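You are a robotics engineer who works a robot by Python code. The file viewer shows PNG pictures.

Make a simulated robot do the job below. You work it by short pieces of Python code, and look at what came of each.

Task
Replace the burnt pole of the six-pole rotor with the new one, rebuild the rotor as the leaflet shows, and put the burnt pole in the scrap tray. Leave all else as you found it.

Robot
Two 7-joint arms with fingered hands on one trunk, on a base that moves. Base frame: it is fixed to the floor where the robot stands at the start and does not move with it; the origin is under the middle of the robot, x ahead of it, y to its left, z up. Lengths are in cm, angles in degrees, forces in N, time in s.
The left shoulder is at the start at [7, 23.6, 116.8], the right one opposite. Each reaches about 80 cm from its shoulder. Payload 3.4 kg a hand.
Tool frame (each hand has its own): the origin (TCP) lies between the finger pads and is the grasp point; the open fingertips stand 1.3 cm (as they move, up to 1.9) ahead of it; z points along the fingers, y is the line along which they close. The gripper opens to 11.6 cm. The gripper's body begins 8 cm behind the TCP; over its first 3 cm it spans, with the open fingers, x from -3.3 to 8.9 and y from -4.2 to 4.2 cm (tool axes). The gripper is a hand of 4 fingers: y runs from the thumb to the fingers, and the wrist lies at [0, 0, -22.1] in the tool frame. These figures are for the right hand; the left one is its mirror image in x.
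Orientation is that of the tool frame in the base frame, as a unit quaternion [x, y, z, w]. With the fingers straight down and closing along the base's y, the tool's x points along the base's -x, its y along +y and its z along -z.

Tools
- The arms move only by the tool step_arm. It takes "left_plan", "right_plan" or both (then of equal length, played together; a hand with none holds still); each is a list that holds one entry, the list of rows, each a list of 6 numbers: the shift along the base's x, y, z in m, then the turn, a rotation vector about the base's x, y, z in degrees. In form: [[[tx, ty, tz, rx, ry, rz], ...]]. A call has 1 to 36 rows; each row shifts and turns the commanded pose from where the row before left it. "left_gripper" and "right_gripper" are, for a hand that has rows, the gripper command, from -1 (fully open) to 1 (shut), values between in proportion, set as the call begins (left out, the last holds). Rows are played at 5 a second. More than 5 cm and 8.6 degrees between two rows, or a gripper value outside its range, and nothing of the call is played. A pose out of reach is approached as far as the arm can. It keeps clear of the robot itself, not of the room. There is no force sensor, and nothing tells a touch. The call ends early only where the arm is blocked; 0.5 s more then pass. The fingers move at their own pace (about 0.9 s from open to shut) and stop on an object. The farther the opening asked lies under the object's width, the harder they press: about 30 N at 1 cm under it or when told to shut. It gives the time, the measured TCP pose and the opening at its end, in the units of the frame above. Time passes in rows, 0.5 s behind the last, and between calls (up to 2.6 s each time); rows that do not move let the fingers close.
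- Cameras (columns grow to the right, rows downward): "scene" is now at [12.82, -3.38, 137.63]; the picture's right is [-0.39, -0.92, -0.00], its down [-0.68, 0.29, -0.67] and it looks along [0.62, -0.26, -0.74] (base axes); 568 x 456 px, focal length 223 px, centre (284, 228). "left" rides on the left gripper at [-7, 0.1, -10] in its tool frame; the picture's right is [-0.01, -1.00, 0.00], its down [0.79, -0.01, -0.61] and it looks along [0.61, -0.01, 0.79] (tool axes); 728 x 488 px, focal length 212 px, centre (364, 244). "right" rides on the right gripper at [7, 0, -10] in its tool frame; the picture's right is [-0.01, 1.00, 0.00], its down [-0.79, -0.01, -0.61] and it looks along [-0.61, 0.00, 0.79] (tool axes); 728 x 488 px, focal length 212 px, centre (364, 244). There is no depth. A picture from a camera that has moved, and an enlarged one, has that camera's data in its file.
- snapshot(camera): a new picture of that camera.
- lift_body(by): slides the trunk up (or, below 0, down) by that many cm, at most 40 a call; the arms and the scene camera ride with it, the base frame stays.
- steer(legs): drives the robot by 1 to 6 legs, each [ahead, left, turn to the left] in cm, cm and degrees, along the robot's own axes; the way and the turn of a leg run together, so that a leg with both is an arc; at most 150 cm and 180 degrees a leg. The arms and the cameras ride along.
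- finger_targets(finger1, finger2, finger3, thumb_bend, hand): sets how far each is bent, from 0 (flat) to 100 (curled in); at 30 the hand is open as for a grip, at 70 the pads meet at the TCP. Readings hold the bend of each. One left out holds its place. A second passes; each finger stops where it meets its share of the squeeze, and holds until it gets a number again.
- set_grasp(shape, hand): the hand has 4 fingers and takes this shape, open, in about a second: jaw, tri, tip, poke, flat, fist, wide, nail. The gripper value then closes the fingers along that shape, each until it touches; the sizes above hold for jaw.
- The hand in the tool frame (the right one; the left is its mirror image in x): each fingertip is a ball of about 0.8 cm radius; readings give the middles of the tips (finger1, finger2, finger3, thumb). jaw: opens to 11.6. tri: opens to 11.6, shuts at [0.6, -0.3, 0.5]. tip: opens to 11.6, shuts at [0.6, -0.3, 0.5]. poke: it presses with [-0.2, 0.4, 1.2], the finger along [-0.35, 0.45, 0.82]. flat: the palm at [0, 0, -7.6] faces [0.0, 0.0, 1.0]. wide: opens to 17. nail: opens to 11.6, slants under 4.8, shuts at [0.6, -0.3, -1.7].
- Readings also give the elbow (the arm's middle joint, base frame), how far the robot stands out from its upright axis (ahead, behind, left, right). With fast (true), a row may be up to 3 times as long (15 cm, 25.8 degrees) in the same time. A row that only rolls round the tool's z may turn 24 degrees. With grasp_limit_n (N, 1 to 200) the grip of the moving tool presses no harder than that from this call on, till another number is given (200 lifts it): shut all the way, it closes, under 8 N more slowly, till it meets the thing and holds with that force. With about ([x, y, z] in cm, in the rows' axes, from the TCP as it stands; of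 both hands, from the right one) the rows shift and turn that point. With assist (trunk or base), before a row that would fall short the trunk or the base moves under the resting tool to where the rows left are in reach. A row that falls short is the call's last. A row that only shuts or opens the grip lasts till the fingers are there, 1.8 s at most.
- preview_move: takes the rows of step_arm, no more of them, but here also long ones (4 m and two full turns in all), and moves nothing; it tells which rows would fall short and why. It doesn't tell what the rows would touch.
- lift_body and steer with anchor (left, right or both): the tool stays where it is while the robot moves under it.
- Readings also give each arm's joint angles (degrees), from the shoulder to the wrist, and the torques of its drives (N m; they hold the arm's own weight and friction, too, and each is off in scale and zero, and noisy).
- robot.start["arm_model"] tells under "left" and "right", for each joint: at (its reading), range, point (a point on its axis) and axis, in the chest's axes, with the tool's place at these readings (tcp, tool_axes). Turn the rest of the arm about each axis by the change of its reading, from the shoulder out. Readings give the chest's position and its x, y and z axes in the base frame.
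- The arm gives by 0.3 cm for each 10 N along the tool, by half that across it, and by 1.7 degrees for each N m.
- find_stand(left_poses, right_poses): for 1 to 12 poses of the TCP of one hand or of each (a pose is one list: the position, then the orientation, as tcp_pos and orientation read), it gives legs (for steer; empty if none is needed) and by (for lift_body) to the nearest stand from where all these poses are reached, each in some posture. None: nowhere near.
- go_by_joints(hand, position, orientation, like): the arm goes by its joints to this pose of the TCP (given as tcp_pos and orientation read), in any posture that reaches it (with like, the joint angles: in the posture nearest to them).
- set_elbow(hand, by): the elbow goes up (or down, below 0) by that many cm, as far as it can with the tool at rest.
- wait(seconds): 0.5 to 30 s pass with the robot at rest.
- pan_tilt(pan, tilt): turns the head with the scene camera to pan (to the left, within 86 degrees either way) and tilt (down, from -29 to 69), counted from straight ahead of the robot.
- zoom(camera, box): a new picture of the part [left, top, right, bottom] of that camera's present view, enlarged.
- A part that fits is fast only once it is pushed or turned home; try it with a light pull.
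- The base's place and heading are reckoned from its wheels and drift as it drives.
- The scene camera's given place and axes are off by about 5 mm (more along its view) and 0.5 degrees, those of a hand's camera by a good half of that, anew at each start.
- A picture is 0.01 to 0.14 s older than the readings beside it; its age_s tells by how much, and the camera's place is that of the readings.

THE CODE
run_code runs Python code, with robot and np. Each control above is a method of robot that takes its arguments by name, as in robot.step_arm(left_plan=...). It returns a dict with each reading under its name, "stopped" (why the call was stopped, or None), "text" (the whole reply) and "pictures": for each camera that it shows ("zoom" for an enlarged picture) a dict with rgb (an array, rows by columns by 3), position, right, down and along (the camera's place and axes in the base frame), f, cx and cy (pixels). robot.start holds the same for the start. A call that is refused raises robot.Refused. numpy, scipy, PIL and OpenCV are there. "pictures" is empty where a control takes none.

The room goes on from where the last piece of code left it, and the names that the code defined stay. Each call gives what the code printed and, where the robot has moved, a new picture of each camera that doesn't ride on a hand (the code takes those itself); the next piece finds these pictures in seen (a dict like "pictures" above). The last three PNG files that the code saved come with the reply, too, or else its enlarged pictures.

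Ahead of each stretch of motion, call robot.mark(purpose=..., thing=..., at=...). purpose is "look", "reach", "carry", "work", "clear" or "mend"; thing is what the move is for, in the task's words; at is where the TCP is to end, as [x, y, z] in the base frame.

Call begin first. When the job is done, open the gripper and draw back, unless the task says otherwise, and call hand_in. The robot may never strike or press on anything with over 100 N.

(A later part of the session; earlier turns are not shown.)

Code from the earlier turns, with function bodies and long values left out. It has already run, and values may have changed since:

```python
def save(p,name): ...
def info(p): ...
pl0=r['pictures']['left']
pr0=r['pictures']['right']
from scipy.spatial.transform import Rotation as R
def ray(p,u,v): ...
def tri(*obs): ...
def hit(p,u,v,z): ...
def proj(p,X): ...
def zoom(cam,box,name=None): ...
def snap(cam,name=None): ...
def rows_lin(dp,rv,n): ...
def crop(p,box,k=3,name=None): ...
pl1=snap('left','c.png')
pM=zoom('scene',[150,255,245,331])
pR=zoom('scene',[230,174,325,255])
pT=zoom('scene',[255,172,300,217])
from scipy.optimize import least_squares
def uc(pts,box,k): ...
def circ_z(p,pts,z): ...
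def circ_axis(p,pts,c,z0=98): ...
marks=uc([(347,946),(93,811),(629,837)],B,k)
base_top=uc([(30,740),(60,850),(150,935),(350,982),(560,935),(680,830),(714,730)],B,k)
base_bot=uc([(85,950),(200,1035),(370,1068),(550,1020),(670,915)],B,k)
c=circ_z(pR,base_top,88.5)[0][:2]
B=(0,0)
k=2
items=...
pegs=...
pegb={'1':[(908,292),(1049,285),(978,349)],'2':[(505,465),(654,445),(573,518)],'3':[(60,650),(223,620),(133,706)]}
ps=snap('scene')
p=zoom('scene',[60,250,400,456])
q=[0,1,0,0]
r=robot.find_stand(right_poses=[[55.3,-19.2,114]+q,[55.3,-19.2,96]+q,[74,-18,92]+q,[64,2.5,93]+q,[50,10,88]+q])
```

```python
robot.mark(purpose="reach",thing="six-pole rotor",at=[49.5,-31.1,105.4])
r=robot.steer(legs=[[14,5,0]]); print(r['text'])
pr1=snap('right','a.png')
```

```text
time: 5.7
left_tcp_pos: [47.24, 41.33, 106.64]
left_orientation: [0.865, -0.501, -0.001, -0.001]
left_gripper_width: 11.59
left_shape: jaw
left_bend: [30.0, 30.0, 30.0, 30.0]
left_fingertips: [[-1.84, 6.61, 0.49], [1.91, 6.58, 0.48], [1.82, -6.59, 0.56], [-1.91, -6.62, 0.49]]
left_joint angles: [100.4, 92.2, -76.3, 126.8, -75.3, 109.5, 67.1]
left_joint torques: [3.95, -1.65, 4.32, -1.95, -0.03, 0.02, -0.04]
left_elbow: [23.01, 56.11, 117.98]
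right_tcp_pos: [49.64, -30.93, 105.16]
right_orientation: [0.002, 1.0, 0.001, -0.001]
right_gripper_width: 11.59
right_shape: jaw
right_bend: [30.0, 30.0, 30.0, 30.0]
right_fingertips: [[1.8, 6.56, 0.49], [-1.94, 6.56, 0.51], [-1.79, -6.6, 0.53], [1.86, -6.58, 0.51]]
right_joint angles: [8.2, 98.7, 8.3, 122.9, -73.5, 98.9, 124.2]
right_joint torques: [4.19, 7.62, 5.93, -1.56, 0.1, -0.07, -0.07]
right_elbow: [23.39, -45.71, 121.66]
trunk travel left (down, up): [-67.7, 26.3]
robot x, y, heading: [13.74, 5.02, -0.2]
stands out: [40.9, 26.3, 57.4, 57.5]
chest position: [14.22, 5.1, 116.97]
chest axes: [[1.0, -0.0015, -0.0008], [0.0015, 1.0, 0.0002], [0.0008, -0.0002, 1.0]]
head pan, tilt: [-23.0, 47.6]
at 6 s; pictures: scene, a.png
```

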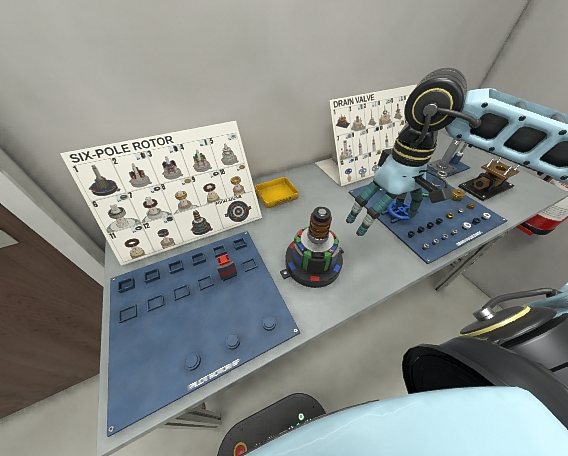

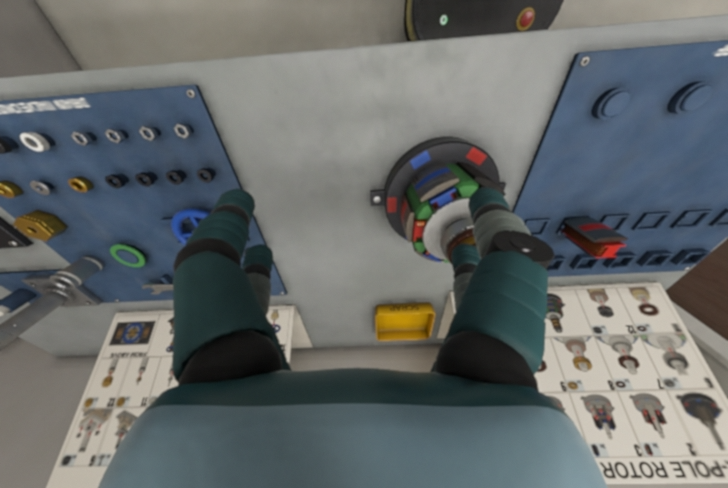

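```python
from PIL import ImageDraw
last=r
def pose(r,h='right'):
    return np.array(r[h+'_tcp_pos'],float),R.from_quat(r[h+'_orientation'])
def tips(r,h='right'):
    t,Q=pose(r,h); return [t+Q.apply(f) for f in r[h+'_fingertips']]
def view(p,name,box=None,k=2,pts=(),balls=(),circles=(),flip=False):
    H,W=np.asarray(p['rgb']).shape[:2]
    box=box or (0,0,W,H); im=crop(p,box,k); d=ImageDraw.Draw(im)
    T=lambda X:(proj(p,X)-np.array(box[:2]))*k
    for X in pts:
        u,v=T(X); d.line([u-5,v,u+5,v],fill=(255,0,255)); d.line([u,v-5,u,v+5],fill=(255,0,255))
    for X in balls:
        X=np.array(X); w=X-np.array(p['position']); w/=np.linalg.norm(w); a=np.cross(w,[0.3,0.5,0.8]);a/=np.linalg.norm(a);b=np.cross(w,a)
        d.line([tuple(T(X+0.8*(a*np.cos(t)+b*np.sin(t)))) for t in np.linspace(0,2*np.pi,40)],fill=(255,255,0))
    for (x,y,z,rr) in circles:
        d.line([tuple(T([x+rr*np.cos(t),y+rr*np.sin(t),z])) for t in np.linspace(0,2*np.pi,90)],fill=(0,255,255))
    if flip: im=im.rotate(180)
    im.save(name)
s1=zoom('scene',[275,200,365,295]); view(s1,'a.png')
s2=zoom('scene',[335,170,430,246]); view(s2,'b.png',balls=tips(r))
h1=zoom('right',[200,120,540,300]); view(h1,'c.png',k=1.8,balls=tips(r))
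print(info(s1),info(h1))
```

```text
{'position': [26.79, 1.9, 137.81], 'right': [-0.392, -0.92, 0.0], 'down': [-0.68, 0.29, -0.674], 'along': [0.62, -0.264, -0.739], 'f': 1070.5, 'cx': 111.2, 'cy': 134.4, 'age_s': 0.053, 'rgb': (456, 568, 3)} {'position': [42.63, -30.97, 115.04], 'right': [0.01, 1.0, 0.002], 'down': [0.796, -0.01, 0.605], 'along': [0.605, -0.004, -0.796], 'f': 454.2, 'cx': 351.2, 'cy': 316.8, 'age_s': 0.032, 'rgb': (488, 728, 3)}
at 6 s; pictures: a.png, b.png, c.png
```

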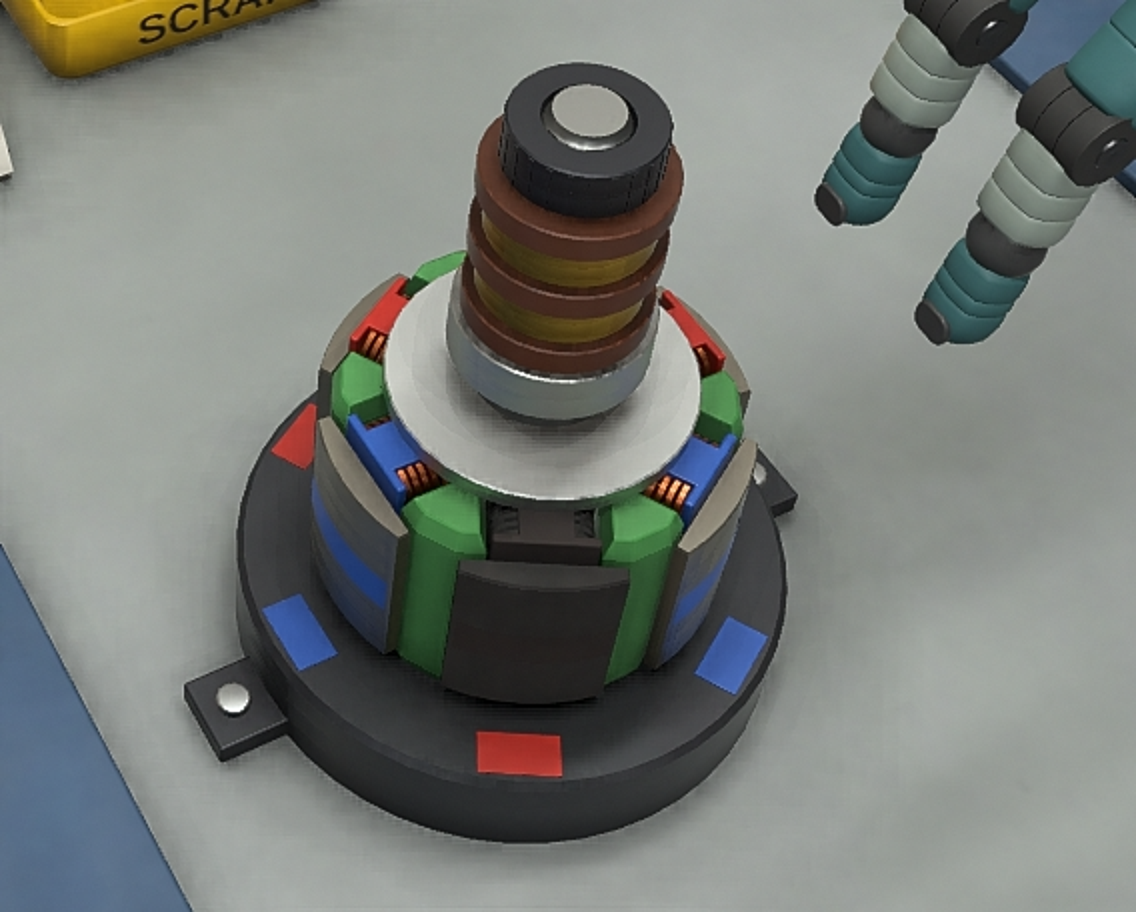

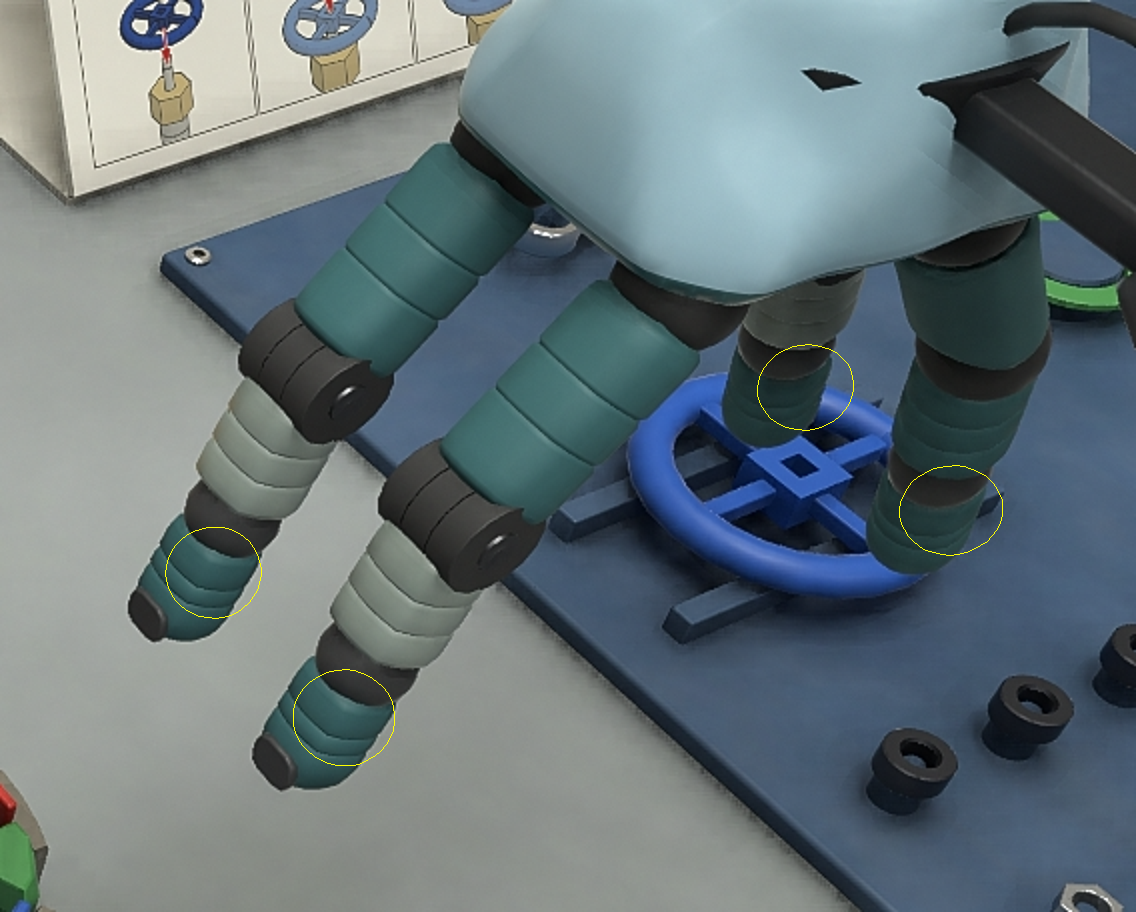

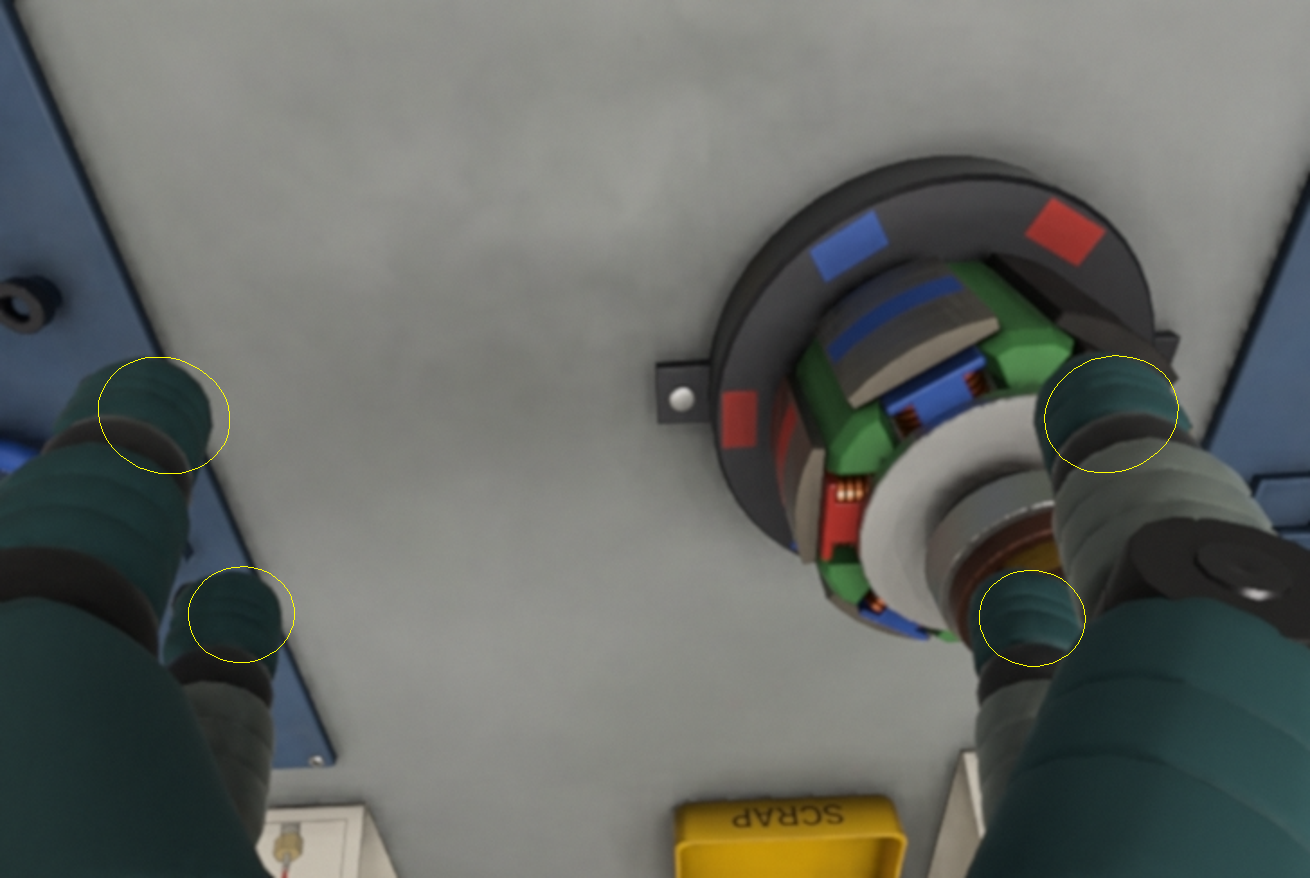

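```python
from scipy.interpolate import PchipInterpolator
from scipy.spatial.transform import Slerp
DOWN=R.from_quat([0,1,0,0])
def Y(yaw): return R.from_euler('z',yaw,degrees=True)*DOWN
cmd={'right':[np.array([49.62,-30.97,105.25]),R.from_quat(last['right_orientation'])],'left':list(pose(last,'left'))}
LOG=[]
def path(h,wps,step=3.0,astep=8.0,ease=True,n=None):
    # wps: list of (pos, Rot or None); smooth curve through them
    P=[cmd[h][0]];Q=[cmd[h][1]]
    for p_,q_ in wps:
        P.append(np.array(p_,float));Q.append(q_ if q_ is not None else Q[-1])
    P=np.array(P)
    seg=[max(np.linalg.norm(P[i+1]-P[i])/step,np.degrees((Q[i+1]*Q[i].inv()).magnitude())/astep,1e-3) for i in range(len(P)-1)]
    s=np.r_[0,np.cumsum(seg)]
    f=PchipInterpolator(s,P) if len(P)>2 else (lambda t:P[0]+np.outer(t/s[-1],P[1]-P[0]))
    sl=Slerp(s,R.concatenate(Q))
    N=n or max(1,int(np.ceil(s[-1]*(1.15 if ease else 1))))
    while True:
        u=np.linspace(0,1,N+1)
        if ease and N>3: u=u-0.3*np.sin(2*np.pi*u)/(2*np.pi)
        t=np.clip(u*s[-1],0,s[-1]); PP=f(t);QQ=sl(t)
        rows=[[*((PP[i+1]-PP[i])/100),*np.degrees((QQ[i+1]*QQ[i].inv()).as_rotvec())] for i in range(N)]
        a=np.array(rows)
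        if np.linalg.norm(a[:,:3],axis=1).max()<0.049 and np.linalg.norm(a[:,3:],axis=1).max()<8.5: break
        N+=1
    return [[float(x) for x in r_] for r_ in rows]
def play(h,rows,grip=None,verbose=True,**kw):
    global last
    for i in range(0,len(rows),36):
        ch=rows[i:i+36]; a={h+'_plan':[ch]}
        if grip is not None: a[h+'_gripper']=float(grip)
        r=robot.step_arm(**a,**kw); last=r
        for w in ch:
            cmd[h][0]=cmd[h][0]+np.array(w[:3])*100; cmd[h][1]=R.from_rotvec(np.radians(w[3:]))*cmd[h][1]
        LOG.append((h,cmd[h][0].copy(),cmd[h][1],r))
        if r['stopped']: print('STOPPED',r['stopped']); break
    if verbose: st(h)
    return r
def st(h='right'):
    r=last;t,Q=pose(r,h)
    print(f"t={r['time']} cmd",np.round(cmd[h][0],2),'meas-cmd',np.round(t-cmd[h][0],2),'rot err',np.round(np.degrees((Q*cmd[h][1].inv()).as_rotvec()),2),'w',r[h+'_gripper_width'],'j',r[h+'_joint angles'],'tq',r[h+'_joint torques'])
    print('   tips',r[h+'_fingertips'],'bend',r[h+'_bend'])
def go(h,wps,grip=None,step=3.0,astep=8.0,n=None,ease=True,**kw): return play(h,path(h,wps,step,astep,ease,n),grip,**kw)
def G(w): return 1-2*w/11.6
print(hit(s1,590/2,110/2,105.07))
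rows=path('right',[([50.3,-29.5,109.5],Y(-12)),([55.3,-19.2,110.0],Y(-40))],step=2.5)
print(robot.preview_move(right_plan=[rows])['text'])
robot.mark(purpose="reach",thing="nut",at=[55.3,-19.2,110])
r=play('right',rows,G(6.5)); print(r['text'])
h2=snap('right'); view(h2,'a.png',k=1.7,balls=tips(r))
```

```text
[ 55.44 -19.17 105.07]
every row is in reach
right fingertips at the last pose, as now bent (base frame): [[58.0, -12.9, 109.5], [60.9, -15.4, 109.5], [52.4, -25.5, 109.5], [49.5, -23.1, 109.5]]
t=8.6 cmd [ 55.3 -19.2 110. ] meas-cmd [ 0.04 -0.03 -0.  ] rot err [-0.22  0.08  0.48] w 6.53 j [-18.3, 137.3, 31.2, 111.4, -46.7, 79.0, 167.3] tq [7.56, 2.57, 4.51, -3.57, 0.05, 0.06, -0.06]
   tips [[1.89, 4.03, 0.47], [-1.91, 4.09, 0.5], [-1.95, -4.01, 0.51], [1.86, -3.98, 0.47]] bend [48.0, 48.0, 48.0, 48.0]
time: 8.6
left_tcp_pos: [47.19, 41.31, 106.47]
left_orientation: [0.865, -0.501, -0.002, 0.0]
left_gripper_width: 11.59
left_shape: jaw
left_bend: [30.0, 30.0, 30.0, 30.0]
left_fingertips: [[-1.84, 6.61, 0.49], [1.91, 6.58, 0.48], [1.82, -6.59, 0.56], [-1.91, -6.62, 0.49]]
left_joint angles: [100.5, 92.1, -76.2, 126.8, -75.2, 109.6, 67.1]
left_joint torques: [4.2, -0.66, 4.45, -1.79, 0.08, 0.08, -0.02]
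left_elbow: [22.96, 56.18, 117.78]
right_tcp_pos: [55.34, -19.23, 110.0]
right_orientation: [0.338, 0.941, -0.002, 0.0]
right_gripper_width: 6.53
right_shape: jaw
right_bend: [48.0, 48.0, 48.0, 48.0]
right_fingertips: [[1.89, 4.03, 0.47], [-1.91, 4.09, 0.5], [-1.95, -4.01, 0.51], [1.86, -3.98, 0.47]]
right_joint angles: [-18.3, 137.3, 31.2, 111.4, -46.7, 79.0, 167.3]
right_joint torques: [7.56, 2.57, 4.51, -3.57, 0.05, 0.06, -0.06]
right_elbow: [30.27, -35.96, 136.38]
right joints allow a turn about the tool's z of: [10.0, -350.0]
trunk travel left (down, up): [-67.7, 26.3]
robot x, y, heading: [13.73, 5.02, -0.2]
stands out: [47.7, 26.3, 57.5, 48.7]
chest position: [14.4, 5.16, 116.96]
chest axes: [[1.0, -0.0015, -0.0017], [0.0015, 1.0, -0.0005], [0.0017, 0.0005, 1.0]]
head pan, tilt: [-23.0, 47.6]
at 9 s; pictures: scene, a.png
```

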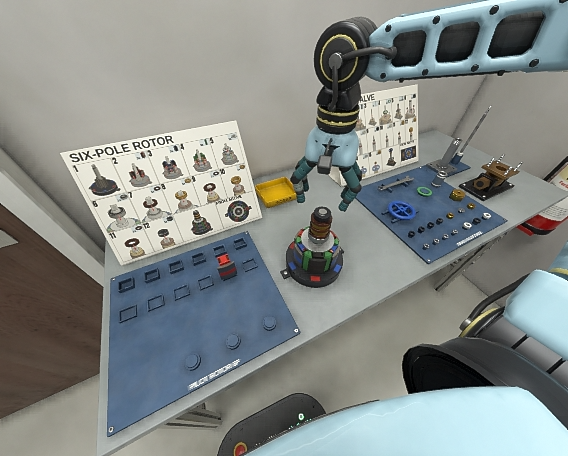

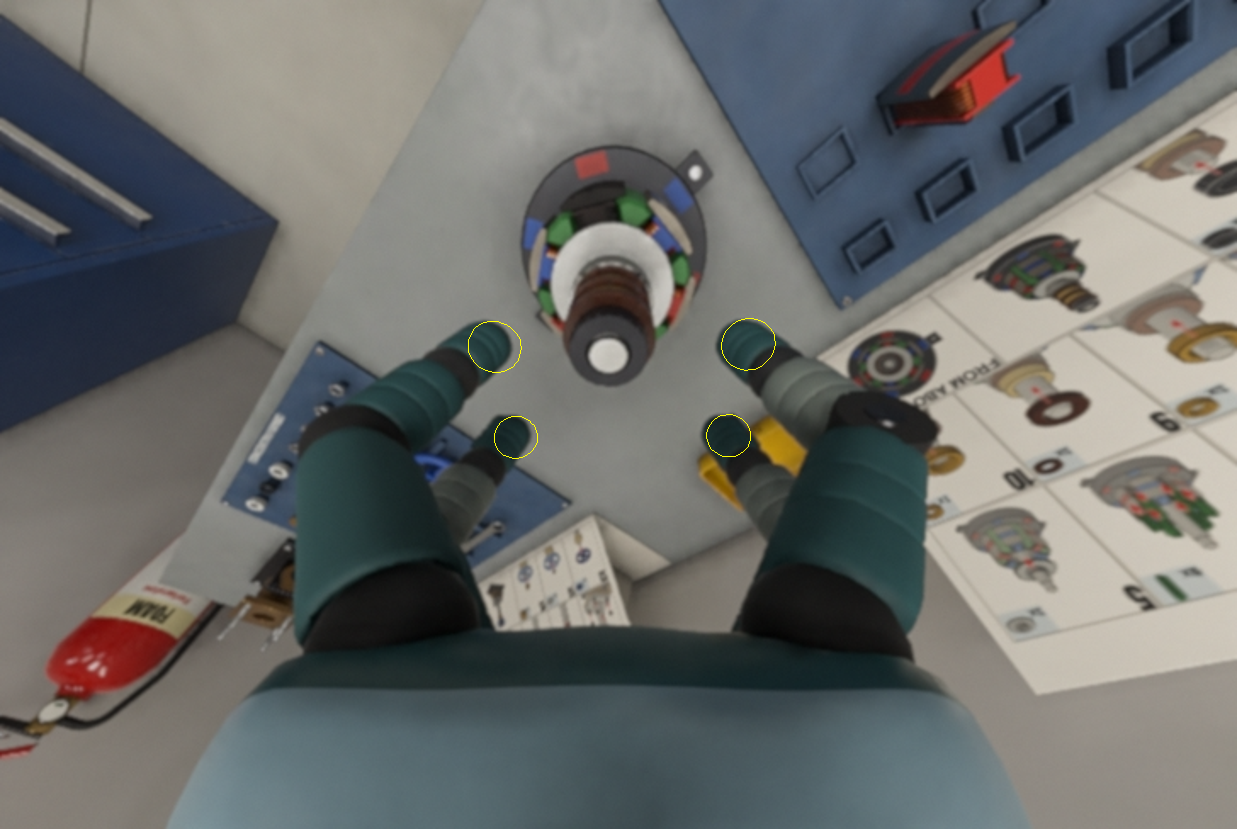

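```python
r2=r
h3=zoom('right',[250,70,480,280]); view(h3,'a.png',k=2,balls=tips(r))
s3=zoom('scene',[280,150,375,245]); view(s3,'b.png',balls=tips(r))
h4=zoom('right',[440,0,728,193]); view(h4,'c.png',k=1.6)
print(info(h3),info(s3))
```

```text
{'position': [49.93, -14.7, 119.96], 'right': [0.643, 0.766, -0.006], 'down': [0.612, -0.509, 0.605], 'along': [0.46, -0.392, -0.796], 'f': 492.9, 'cx': 361.7, 'cy': 404.3, 'age_s': 0.025, 'rgb': (488, 728, 3)} {'position': [26.91, 1.99, 137.76], 'right': [-0.392, -0.92, 0.001], 'down': [-0.681, 0.289, -0.673], 'along': [0.619, -0.264, -0.739], 'f': 1070.5, 'cx': 75.2, 'cy': 374.4, 'age_s': 0.047, 'rgb': (456, 568, 3)}
at 9 s; pictures: a.png, b.png, c.png
```

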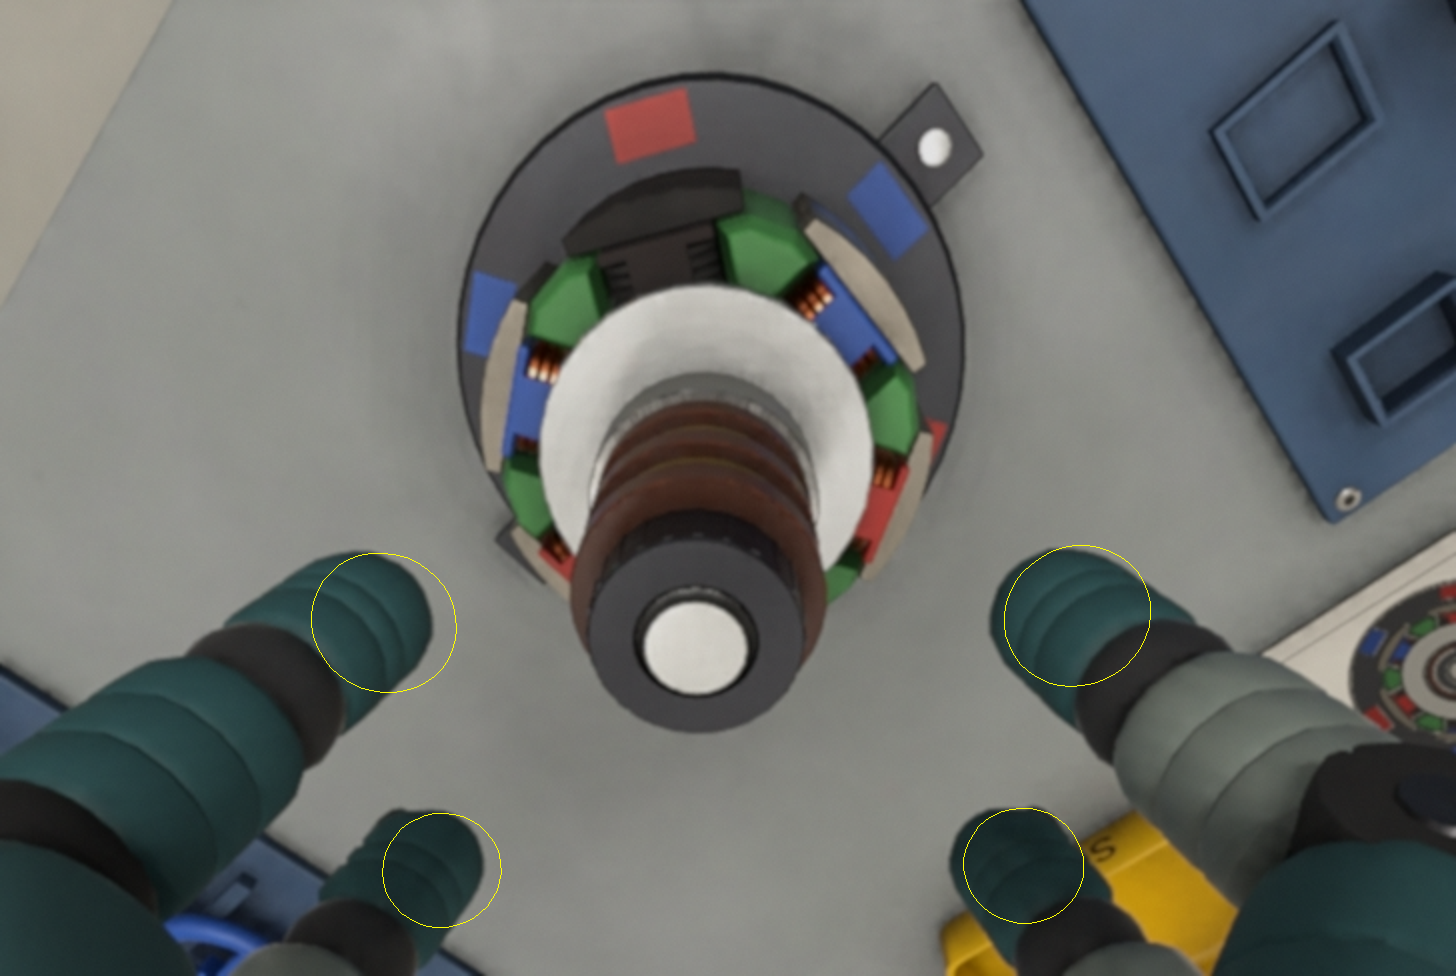

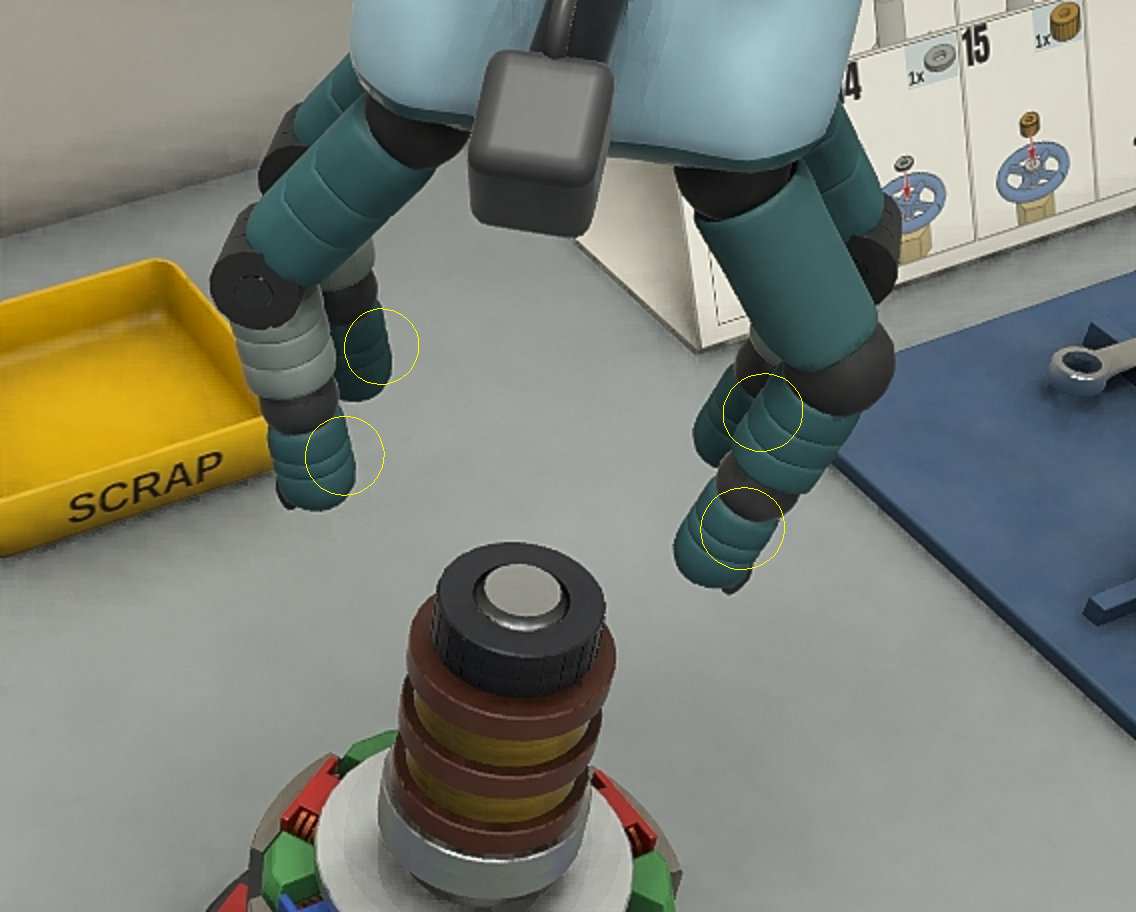

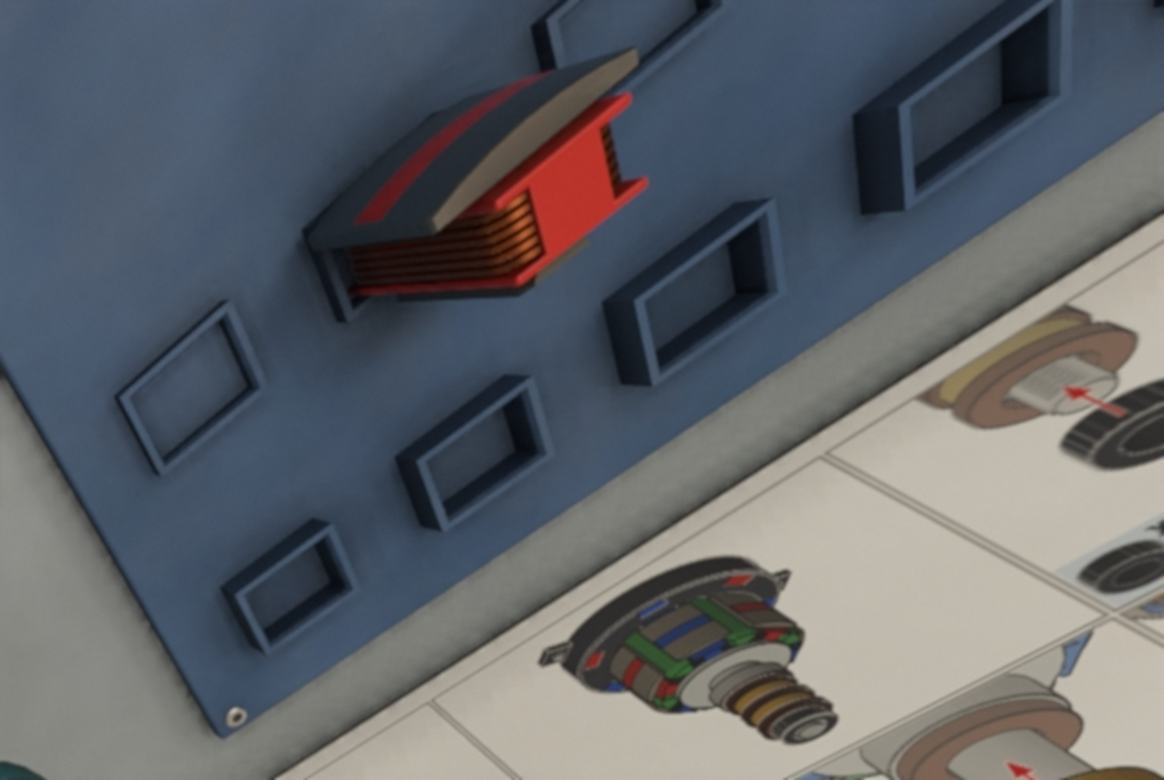

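```python
def corr(p,c):
    # c: 6 numbers in camera axes (right,down,along): shift cm, turn deg
    M=np.array([p['right'],p['down'],p['along']],float).T
    U,_,Vt=np.linalg.svd(M);M=U@Vt
    M2=M@R.from_rotvec(np.radians(c[3:])).as_matrix()
    q=dict(p);q['position']=np.array(p['position'])+M@np.array(c[:3]);q['right'],q['down'],q['along']=M2.T
    return q
OBS=[] # (cam, shot id, picture, name or xyz, u, v, sigma px)
def add(cam,shot,p,k,items,box=(0,0),sig=0.7):
    for n,(u,v) in items: OBS.append((cam,shot,p,n,box[0]+u/k,box[1]+v/k,sig))
add('scene','s0',pR,2.4,[('RF',(347,946)),('BL',(93,811)),('BR',(629,837)),('LL',(16,898)),('LR',(707,648)),('S',(361,94))],box=(130,0))
add('scene','s1',s1,2,[('RF',(519.5,754)),('BL',(300,632)),('BR',(731,655)),('LL',(233,698)),('S',(590,110))])
add('right','h1',h1,1.8,[('RF',(1065,231)),('BR',(849,246)),('RR',(738.5,419.5)),('LR',(681,399))])
add('right','h1',pr1,1,[('M1',(585,61))],sig=0.7)
add('right','h3',h3,2,[('RF',(651,126.5)),('BL',(888,211)),('LL',(934.5,147)),('S',(696,648)),('M2',(1349,498))])
add('scene','s3',s3,2,[('S',(523,590.5))])
sM1=zoom('scene',[250,290,345,366],'a.png'); sM2=zoom('scene',[200,215,295,291],'b.png')
T1=[np.array([49.64,-30.93,105.16])+R.from_quat([0.002,1,0.001,-0.001]).apply(f) for f in [[1.9,6.6,.5],[-1.9,6.6,.5],[-1.9,-6.6,.5],[1.9,-6.6,.5]]]
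TL2=[[1.9,4.03,.5],[-1.9,4.03,.5],[-1.9,-4.03,.5],[1.9,-4.03,.5]]
t_,Q_=pose(r2);T2=[t_+Q_.apply(f) for f in TL2]
add('scene','s1',s2,2,[(T1[0],(311,740)),(T1[1],(183,594)),(T1[2],(770,404)),(T1[3],(918,527))],sig=2.5)
add('scene','s3',s3,2,[(T2[0],(316,472)),(T2[1],(355,363)),(T2[2],(732,429)),(T2[3],(715,547))],sig=2)
# nominal hand camera in the tool frame, from the pictures' data
for p_,(t_,Q_) in ((h3,pose(r2)),(h1,(np.array([49.64,-30.93,105.16]),R.from_quat([0.002,1,0.001,-0.001])))):
    print(np.round(Q_.inv().apply(np.array(p_['position'])-t_),3),[np.round(Q_.inv().apply(p_[a]),4) for a in ('right','down','along')])
print(h3['position'],h3['right'])
```

```text
[ 7.042  0.015 -9.97 ] [array([-0.0083,  0.9999,  0.0018]), array([-0.7972, -0.0054, -0.6038]), array([-0.6037, -0.0066,  0.7971])]
[ 7.03  -0.048 -9.866] [array([-6.500e-03,  9.999e-01, -2.000e-04]), array([-0.795 , -0.0052, -0.6066]), array([-0.6066, -0.0037,  0.795 ])]
[ 49.93 -14.7  119.96] [ 0.6426  0.7661 -0.0056]
at 9 s; pictures: a.png, b.png
```

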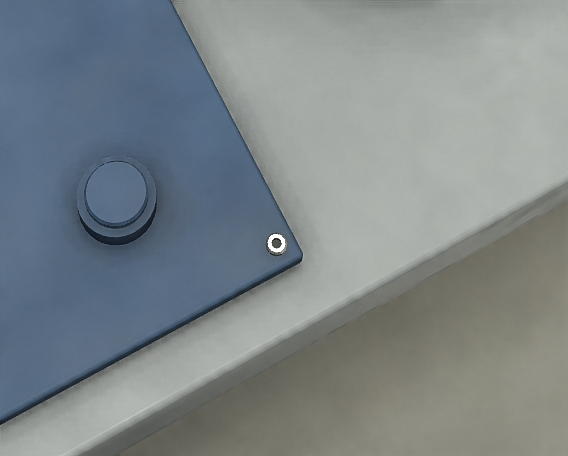

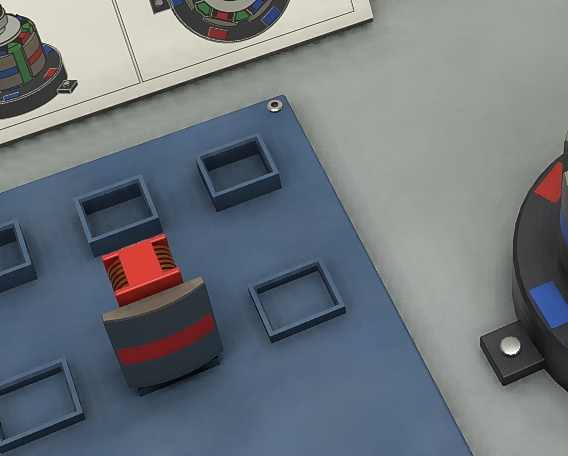

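```python
add('scene','s3',sM1,1,[('M1',(276,243))]); add('scene','s3',sM2,1,[('M2',(275,105)),('LL',(510.5,346))])
NOM={'position':[7.02,-0.01,-9.95],'right':[-0.0074,0.9999,0.001],'down':[-0.796,-0.0053,-0.605],'along':[-0.605,-0.005,0.796]}
def tool_pic(p): q=dict(p);q.update(NOM);return q
tp=tool_pic(h3)
# tips as seen = overlay centre + seen shift
ov=[proj(h3,X)*2 for X in tips(r2)]
sh=[(-15,2),(-13,0),(-17,-2),(-22,-1)]
add('right',None,tp,2,[(np.array(TL2[i]),ov[i]+np.array(sh[i])) for i in range(4)],sig=1.5)
def world(x):
    cx,cy,zs,rm,zm,th,rl,zl=x[:8]
    W={'S':np.array([cx,cy,zs])}
    for n,a in (('RF',0),('BL',-60),('BR',60),('RR',120),('RL',-120),('BB',180)):
        W[n]=np.array([cx+rm*np.cos(np.radians(th+a)),cy+rm*np.sin(np.radians(th+a)),zm])
    for n,a in (('LL',-60),('LR',120)):
        W[n]=np.array([cx+rl*np.cos(np.radians(th+a)),cy+rl*np.sin(np.radians(th+a)),zl])
    W['M1']=np.array([x[8],x[9],x[12]]);W['M2']=np.array([x[10],x[11],x[12]])
    return W
def BA():
    global CAL,WW,XW,SHOT
    shots=sorted({o[1] for o in OBS if o[1]})
    x0=np.r_[55.3,-19.2,105,6.7,88.5,153.5,8.5,86.3,41,-7.5,72,-6,86,np.zeros(12+6*len(shots))]
    def f(x):
        W=world(x);C={'scene':x[13:19],'right':x[19:25]};res=[]
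        for cam,shot,p,n,u,v,sg in OBS:
            c=C[cam].copy()
            if shot: i=shots.index(shot);c=c+x[25+6*i:31+6*i]
            res+=list((proj(corr(p,c),W[n] if isinstance(n,str) else n)-[u,v])/sg)
        res+=list(C['scene']/[.5,.5,.8,.5,.5,.5])+list(C['right']/[.3,.3,.3,.3,.3,.3])
        for i,s in enumerate(shots): res+=list(x[25+6*i:31+6*i]/([.5,.5,.5,.15,.2,.2] if s=='s0' else [.07,.07,.07,.1,.1,.1]))
        return np.array(res)
    s=least_squares(f,x0); x=s.x; sd=np.sqrt(np.diag(np.linalg.inv(s.jac.T@s.jac)))
    CAL={'scene':x[13:19],'right':x[19:25]};WW=world(x);XW=x;SHOT={sn:x[25+6*i:31+6*i] for i,sn in enumerate(shots)}
    print('world',np.round(x[:13],2),'\n sd',np.round(sd[:13],2));print({k:np.round(v,2) for k,v in CAL.items()},np.round(sd[13:25],2));print('rms',np.sqrt(np.mean(s.fun**2)),'max',np.abs(s.fun).max(), np.argmax(np.abs(s.fun))//2)
BA()
```

```text
world [ 55.88 -20.16 104.74   6.77  88.01 153.26   8.78  86.05  41.03  -7.75
  73.22  -5.88  86.01] 
 sd [0.08 0.06 0.09 0.03 0.15 0.19 0.05 0.17 0.1  0.09 0.18 0.12 0.19]
{'scene': array([ 0.27, -0.21,  0.11,  0.11,  0.4 , -0.1 ]), 'right': array([ 0.18, -0.09,  0.03, -0.14,  0.04, -0.01])} [0.14 0.19 0.19 0.22 0.16 0.14 0.04 0.04 0.05 0.17 0.16 0.14]
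rms 0.3223094712379782 max 1.0006589497155574 34
at 9 s; pictures: none, as the robot has not moved
```

```python
def C(p,cam,shot=None): return corr(p,CAL[cam]+(SHOT[shot] if shot in SHOT else 0))
AX=WW['S'][:2].copy()
def circ_axis(p,pts,c,z0=98,r0=2):
    best=None
    for z in np.arange(z0-12,z0+8,2.0):
        def f(x):
            P=np.array([ (lambda o,d:o+d*(x[0]-o[2])/d[2])(*ray(p,u,v))[:2] for u,v in pts])
            return np.linalg.norm(P-np.array(c),axis=1)-x[1]
        s=least_squares(f,[z,r0])
        if best is None or s.cost<best.cost: best=s
    return np.round(best.x,2),round(float(np.abs(best.fun).max()),3)
pTc=C(pT,'scene','s0')
for n,pts in items.items(): print(n,circ_axis(pTc,uc(pts,(0,0),2),AX))
pRc=C(pR,'scene','s0')
print('plate',circ_axis(pRc,uc([(171,470),(230,565),(367,603),(505,565),(564,470)],(130,0),2.4),AX))
print('shoe top',circ_axis(pRc,uc([(246,697),(350,714),(451,702),(176,660),(98,545),(530,678),(634,570)],(130,0),2.4),AX))
print('shoe bot',circ_axis(pRc,uc([(254,866),(355,884),(451,871),(190,826),(528,845)],(130,0),2.4),AX))
print('base top',circ_axis(pRc,base_top,AX,90),circ_axis(pRc,base_bot,AX,90))
```

```text
nut top (array([137.87,  46.19]), 0.0)
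shaft top (array([137.87,  46.19]), 0.0)
nut hole (array([104.47,   1.08]), 0.006)
nut bot (array([103.19,   1.91]), 0.024)
ins3 top (array([103.03,   2.39]), 0.041)
ins3 bot (array([102.27,   2.38]), 0.029)
slip2 bot (array([101.08,   2.12]), 0.036)
ins2 top (array([101.06,   2.38]), 0.026)
ins2 bot (array([100.29,   2.37]), 0.033)
slip1 bot (array([99.12,  2.13]), 0.025)
ins1 top (array([99.09,  2.4 ]), 0.033)
brg top (array([98.27,  2.61]), 0.049)
brg bot (array([137.87,  46.19]), 0.0)
plate (array([137.87,  46.19]), 0.0)
shoe top (array([94.09,  5.73]), 0.07)
shoe bot (array([137.87,  46.19]), 0.0)
base top (array([87.95,  7.71]), 0.195) (array([84.94,  7.64]), 0.157)
at 9 s; pictures: none, as the robot has not moved
```

```python
def circ_axis(p,pts,c,z0=98,r0=2):
    best=None
    for z in np.arange(84,108,2.0):
        def f(x):
            P=np.array([ (lambda o,d:o+d*(x[0]-o[2])/d[2])(*ray(p,u,v))[:2] for u,v in pts])
            return np.linalg.norm(P-np.array(c),axis=1)-x[1]
        s=least_squares(f,[z,r0],bounds=([83,0.3],[109,9]))
        if best is None or s.cost<best.cost: best=s
    return np.round(best.x,2),round(float(np.abs(best.fun).max()),3)
for n in ('nut top','shaft top','brg bot'): print(n,circ_axis(pTc,uc(items[n],(0,0),2),AX))
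print('plate',circ_axis(pRc,uc([(171,470),(230,565),(367,603),(505,565),(564,470)],(130,0),2.4),AX))
print('shoe bot',circ_axis(pRc,uc([(254,866),(355,884),(451,871),(190,826),(528,845)],(130,0),2.4),AX))
cs=[(*AX,z,r_) for z,r_ in [(104.74,.87),(104.45,1.9),(103.05,1.9),(103.05,2.4),(98.27,2.6),(96.8,2.6),(95.55,4.05),(88,7.65)]]
view(C(s1,'scene','s1'),'a.png',circles=cs); view(C(h3,'right','h3'),'b.png',circles=cs,balls=T2)
```

```text
nut top (array([104.5 ,   1.88]), 0.036)
shaft top (array([104.74,   0.87]), 0.023)
brg bot (array([96.83,  2.6 ]), 0.042)
plate (array([95.52,  4.06]), 0.018)
shoe bot (array([88.66,  5.6 ]), 0.078)
at 9 s; pictures: a.png, b.png
```

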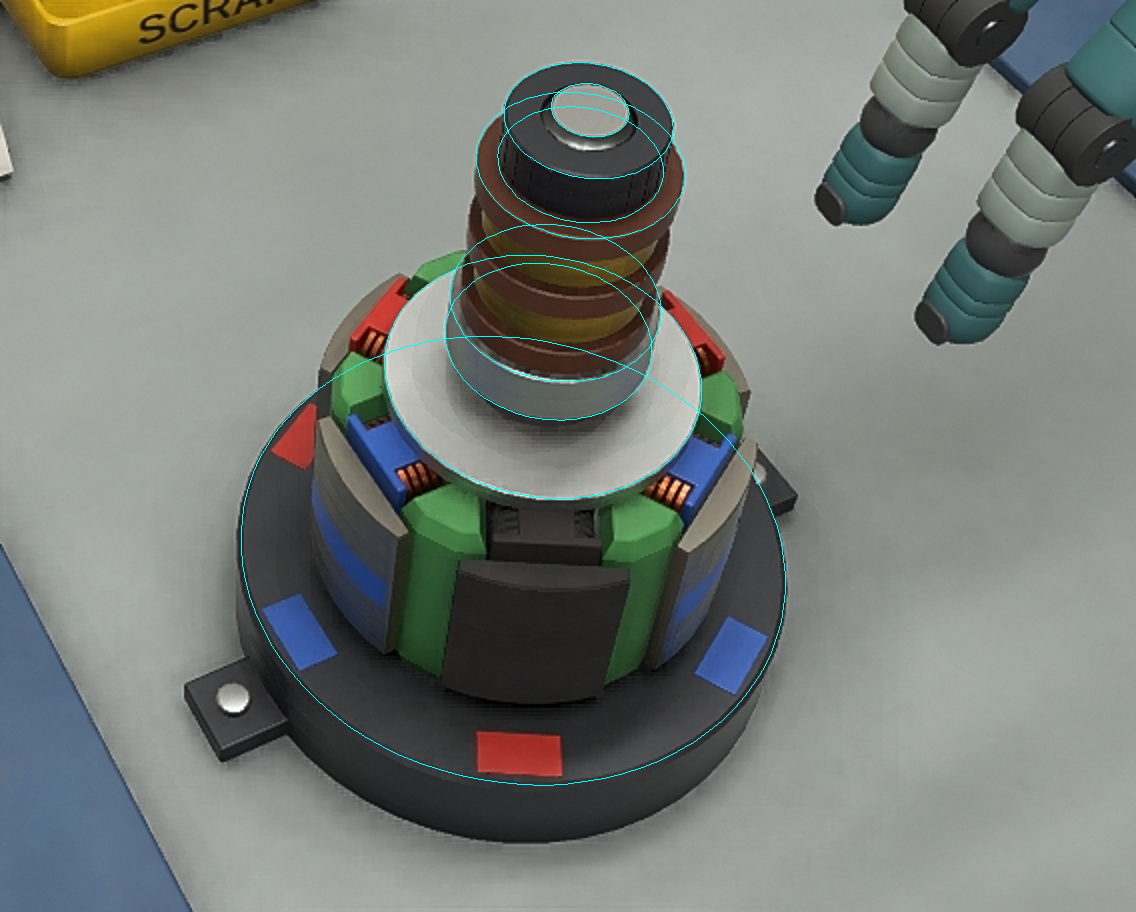

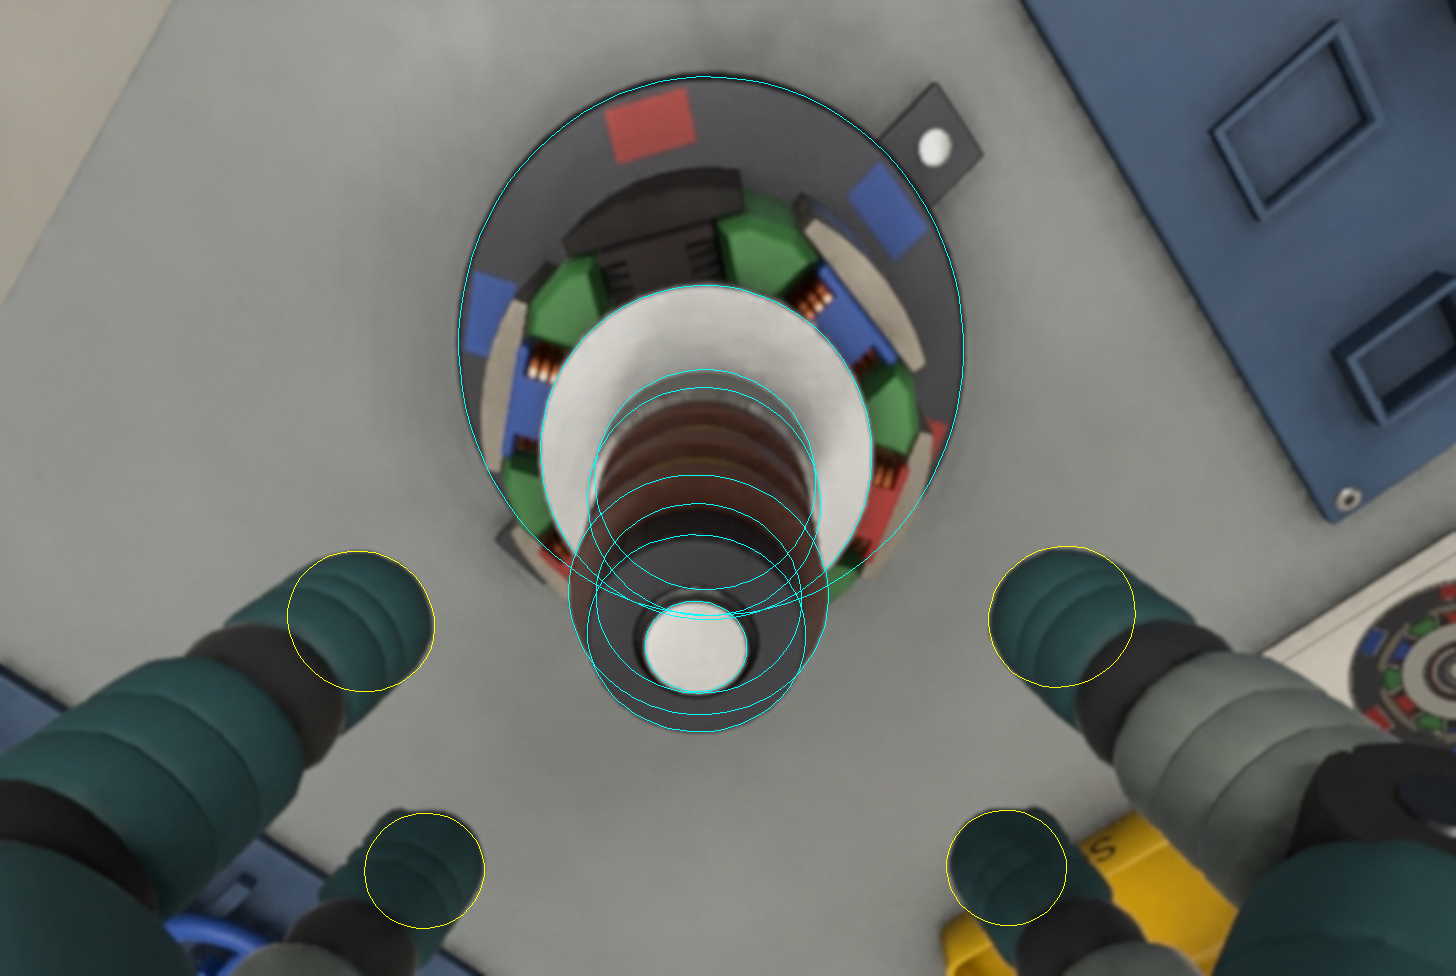

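```python
robot.mark(purpose="reach",thing="nut",at=[55.85,-20.15,104.5])
go('right',[([55.85,-20.15,106.8],None),([55.85,-20.15,104.5],None)],grip=G(4.6),step=1.6)
Z=[[0,0,0,0,0,0]]
r=play('right',Z,1,grasp_limit_n=25)
def look(hb=[264,150,464,300],sb=[275,185,370,275],cs=(),balls=True,k=2,pts=()):
    global hp,sp
    hp=C(zoom('right',hb),'right'); sp=C(zoom('scene',sb),'scene')
    b=tips(last) if balls else ()
    view(hp,'a.png',k=k*0.8,circles=cs,balls=b,pts=pts); view(sp,'b.png',k=k,circles=cs,balls=b,pts=pts)
look(cs=cs[:2])
```

```text
t=10.2 cmd [ 55.85 -20.15 104.5 ] meas-cmd [-0.07 -0.08  0.08] rot err [-0.39  0.26  0.38] w 4.54 j [-22.2, 136.3, 26.5, 115.0, -51.8, 70.9, 167.8] tq [8.05, 3.08, 4.77, -2.89, 0.07, -0.06, -0.04]
   tips [[1.92, 3.2, 0.52], [-1.92, 3.16, 0.5], [-1.9, -3.12, 0.44], [1.86, -3.05, 0.45]] bend [55.0, 54.0, 55.0, 54.0]
t=12.3 cmd [ 55.85 -20.15 104.5 ] meas-cmd [-0.01  0.01 -0.24] rot err [-0.22  0.08  0.48] w 1.69 j [-22.2, 136.2, 26.4, 115.3, -52.1, 70.6, 167.9] tq [8.73, 2.97, 4.65, -3.33, -0.05, 0.51, 0.02]
   tips [[1.93, 1.37, 0.3], [-1.93, 1.68, 0.45], [-1.96, -1.5, 0.4], [1.96, -1.1, 0.19]] bend [66.0, 65.0, 66.0, 65.0]
at 12 s; pictures: scene, a.png, b.png
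```

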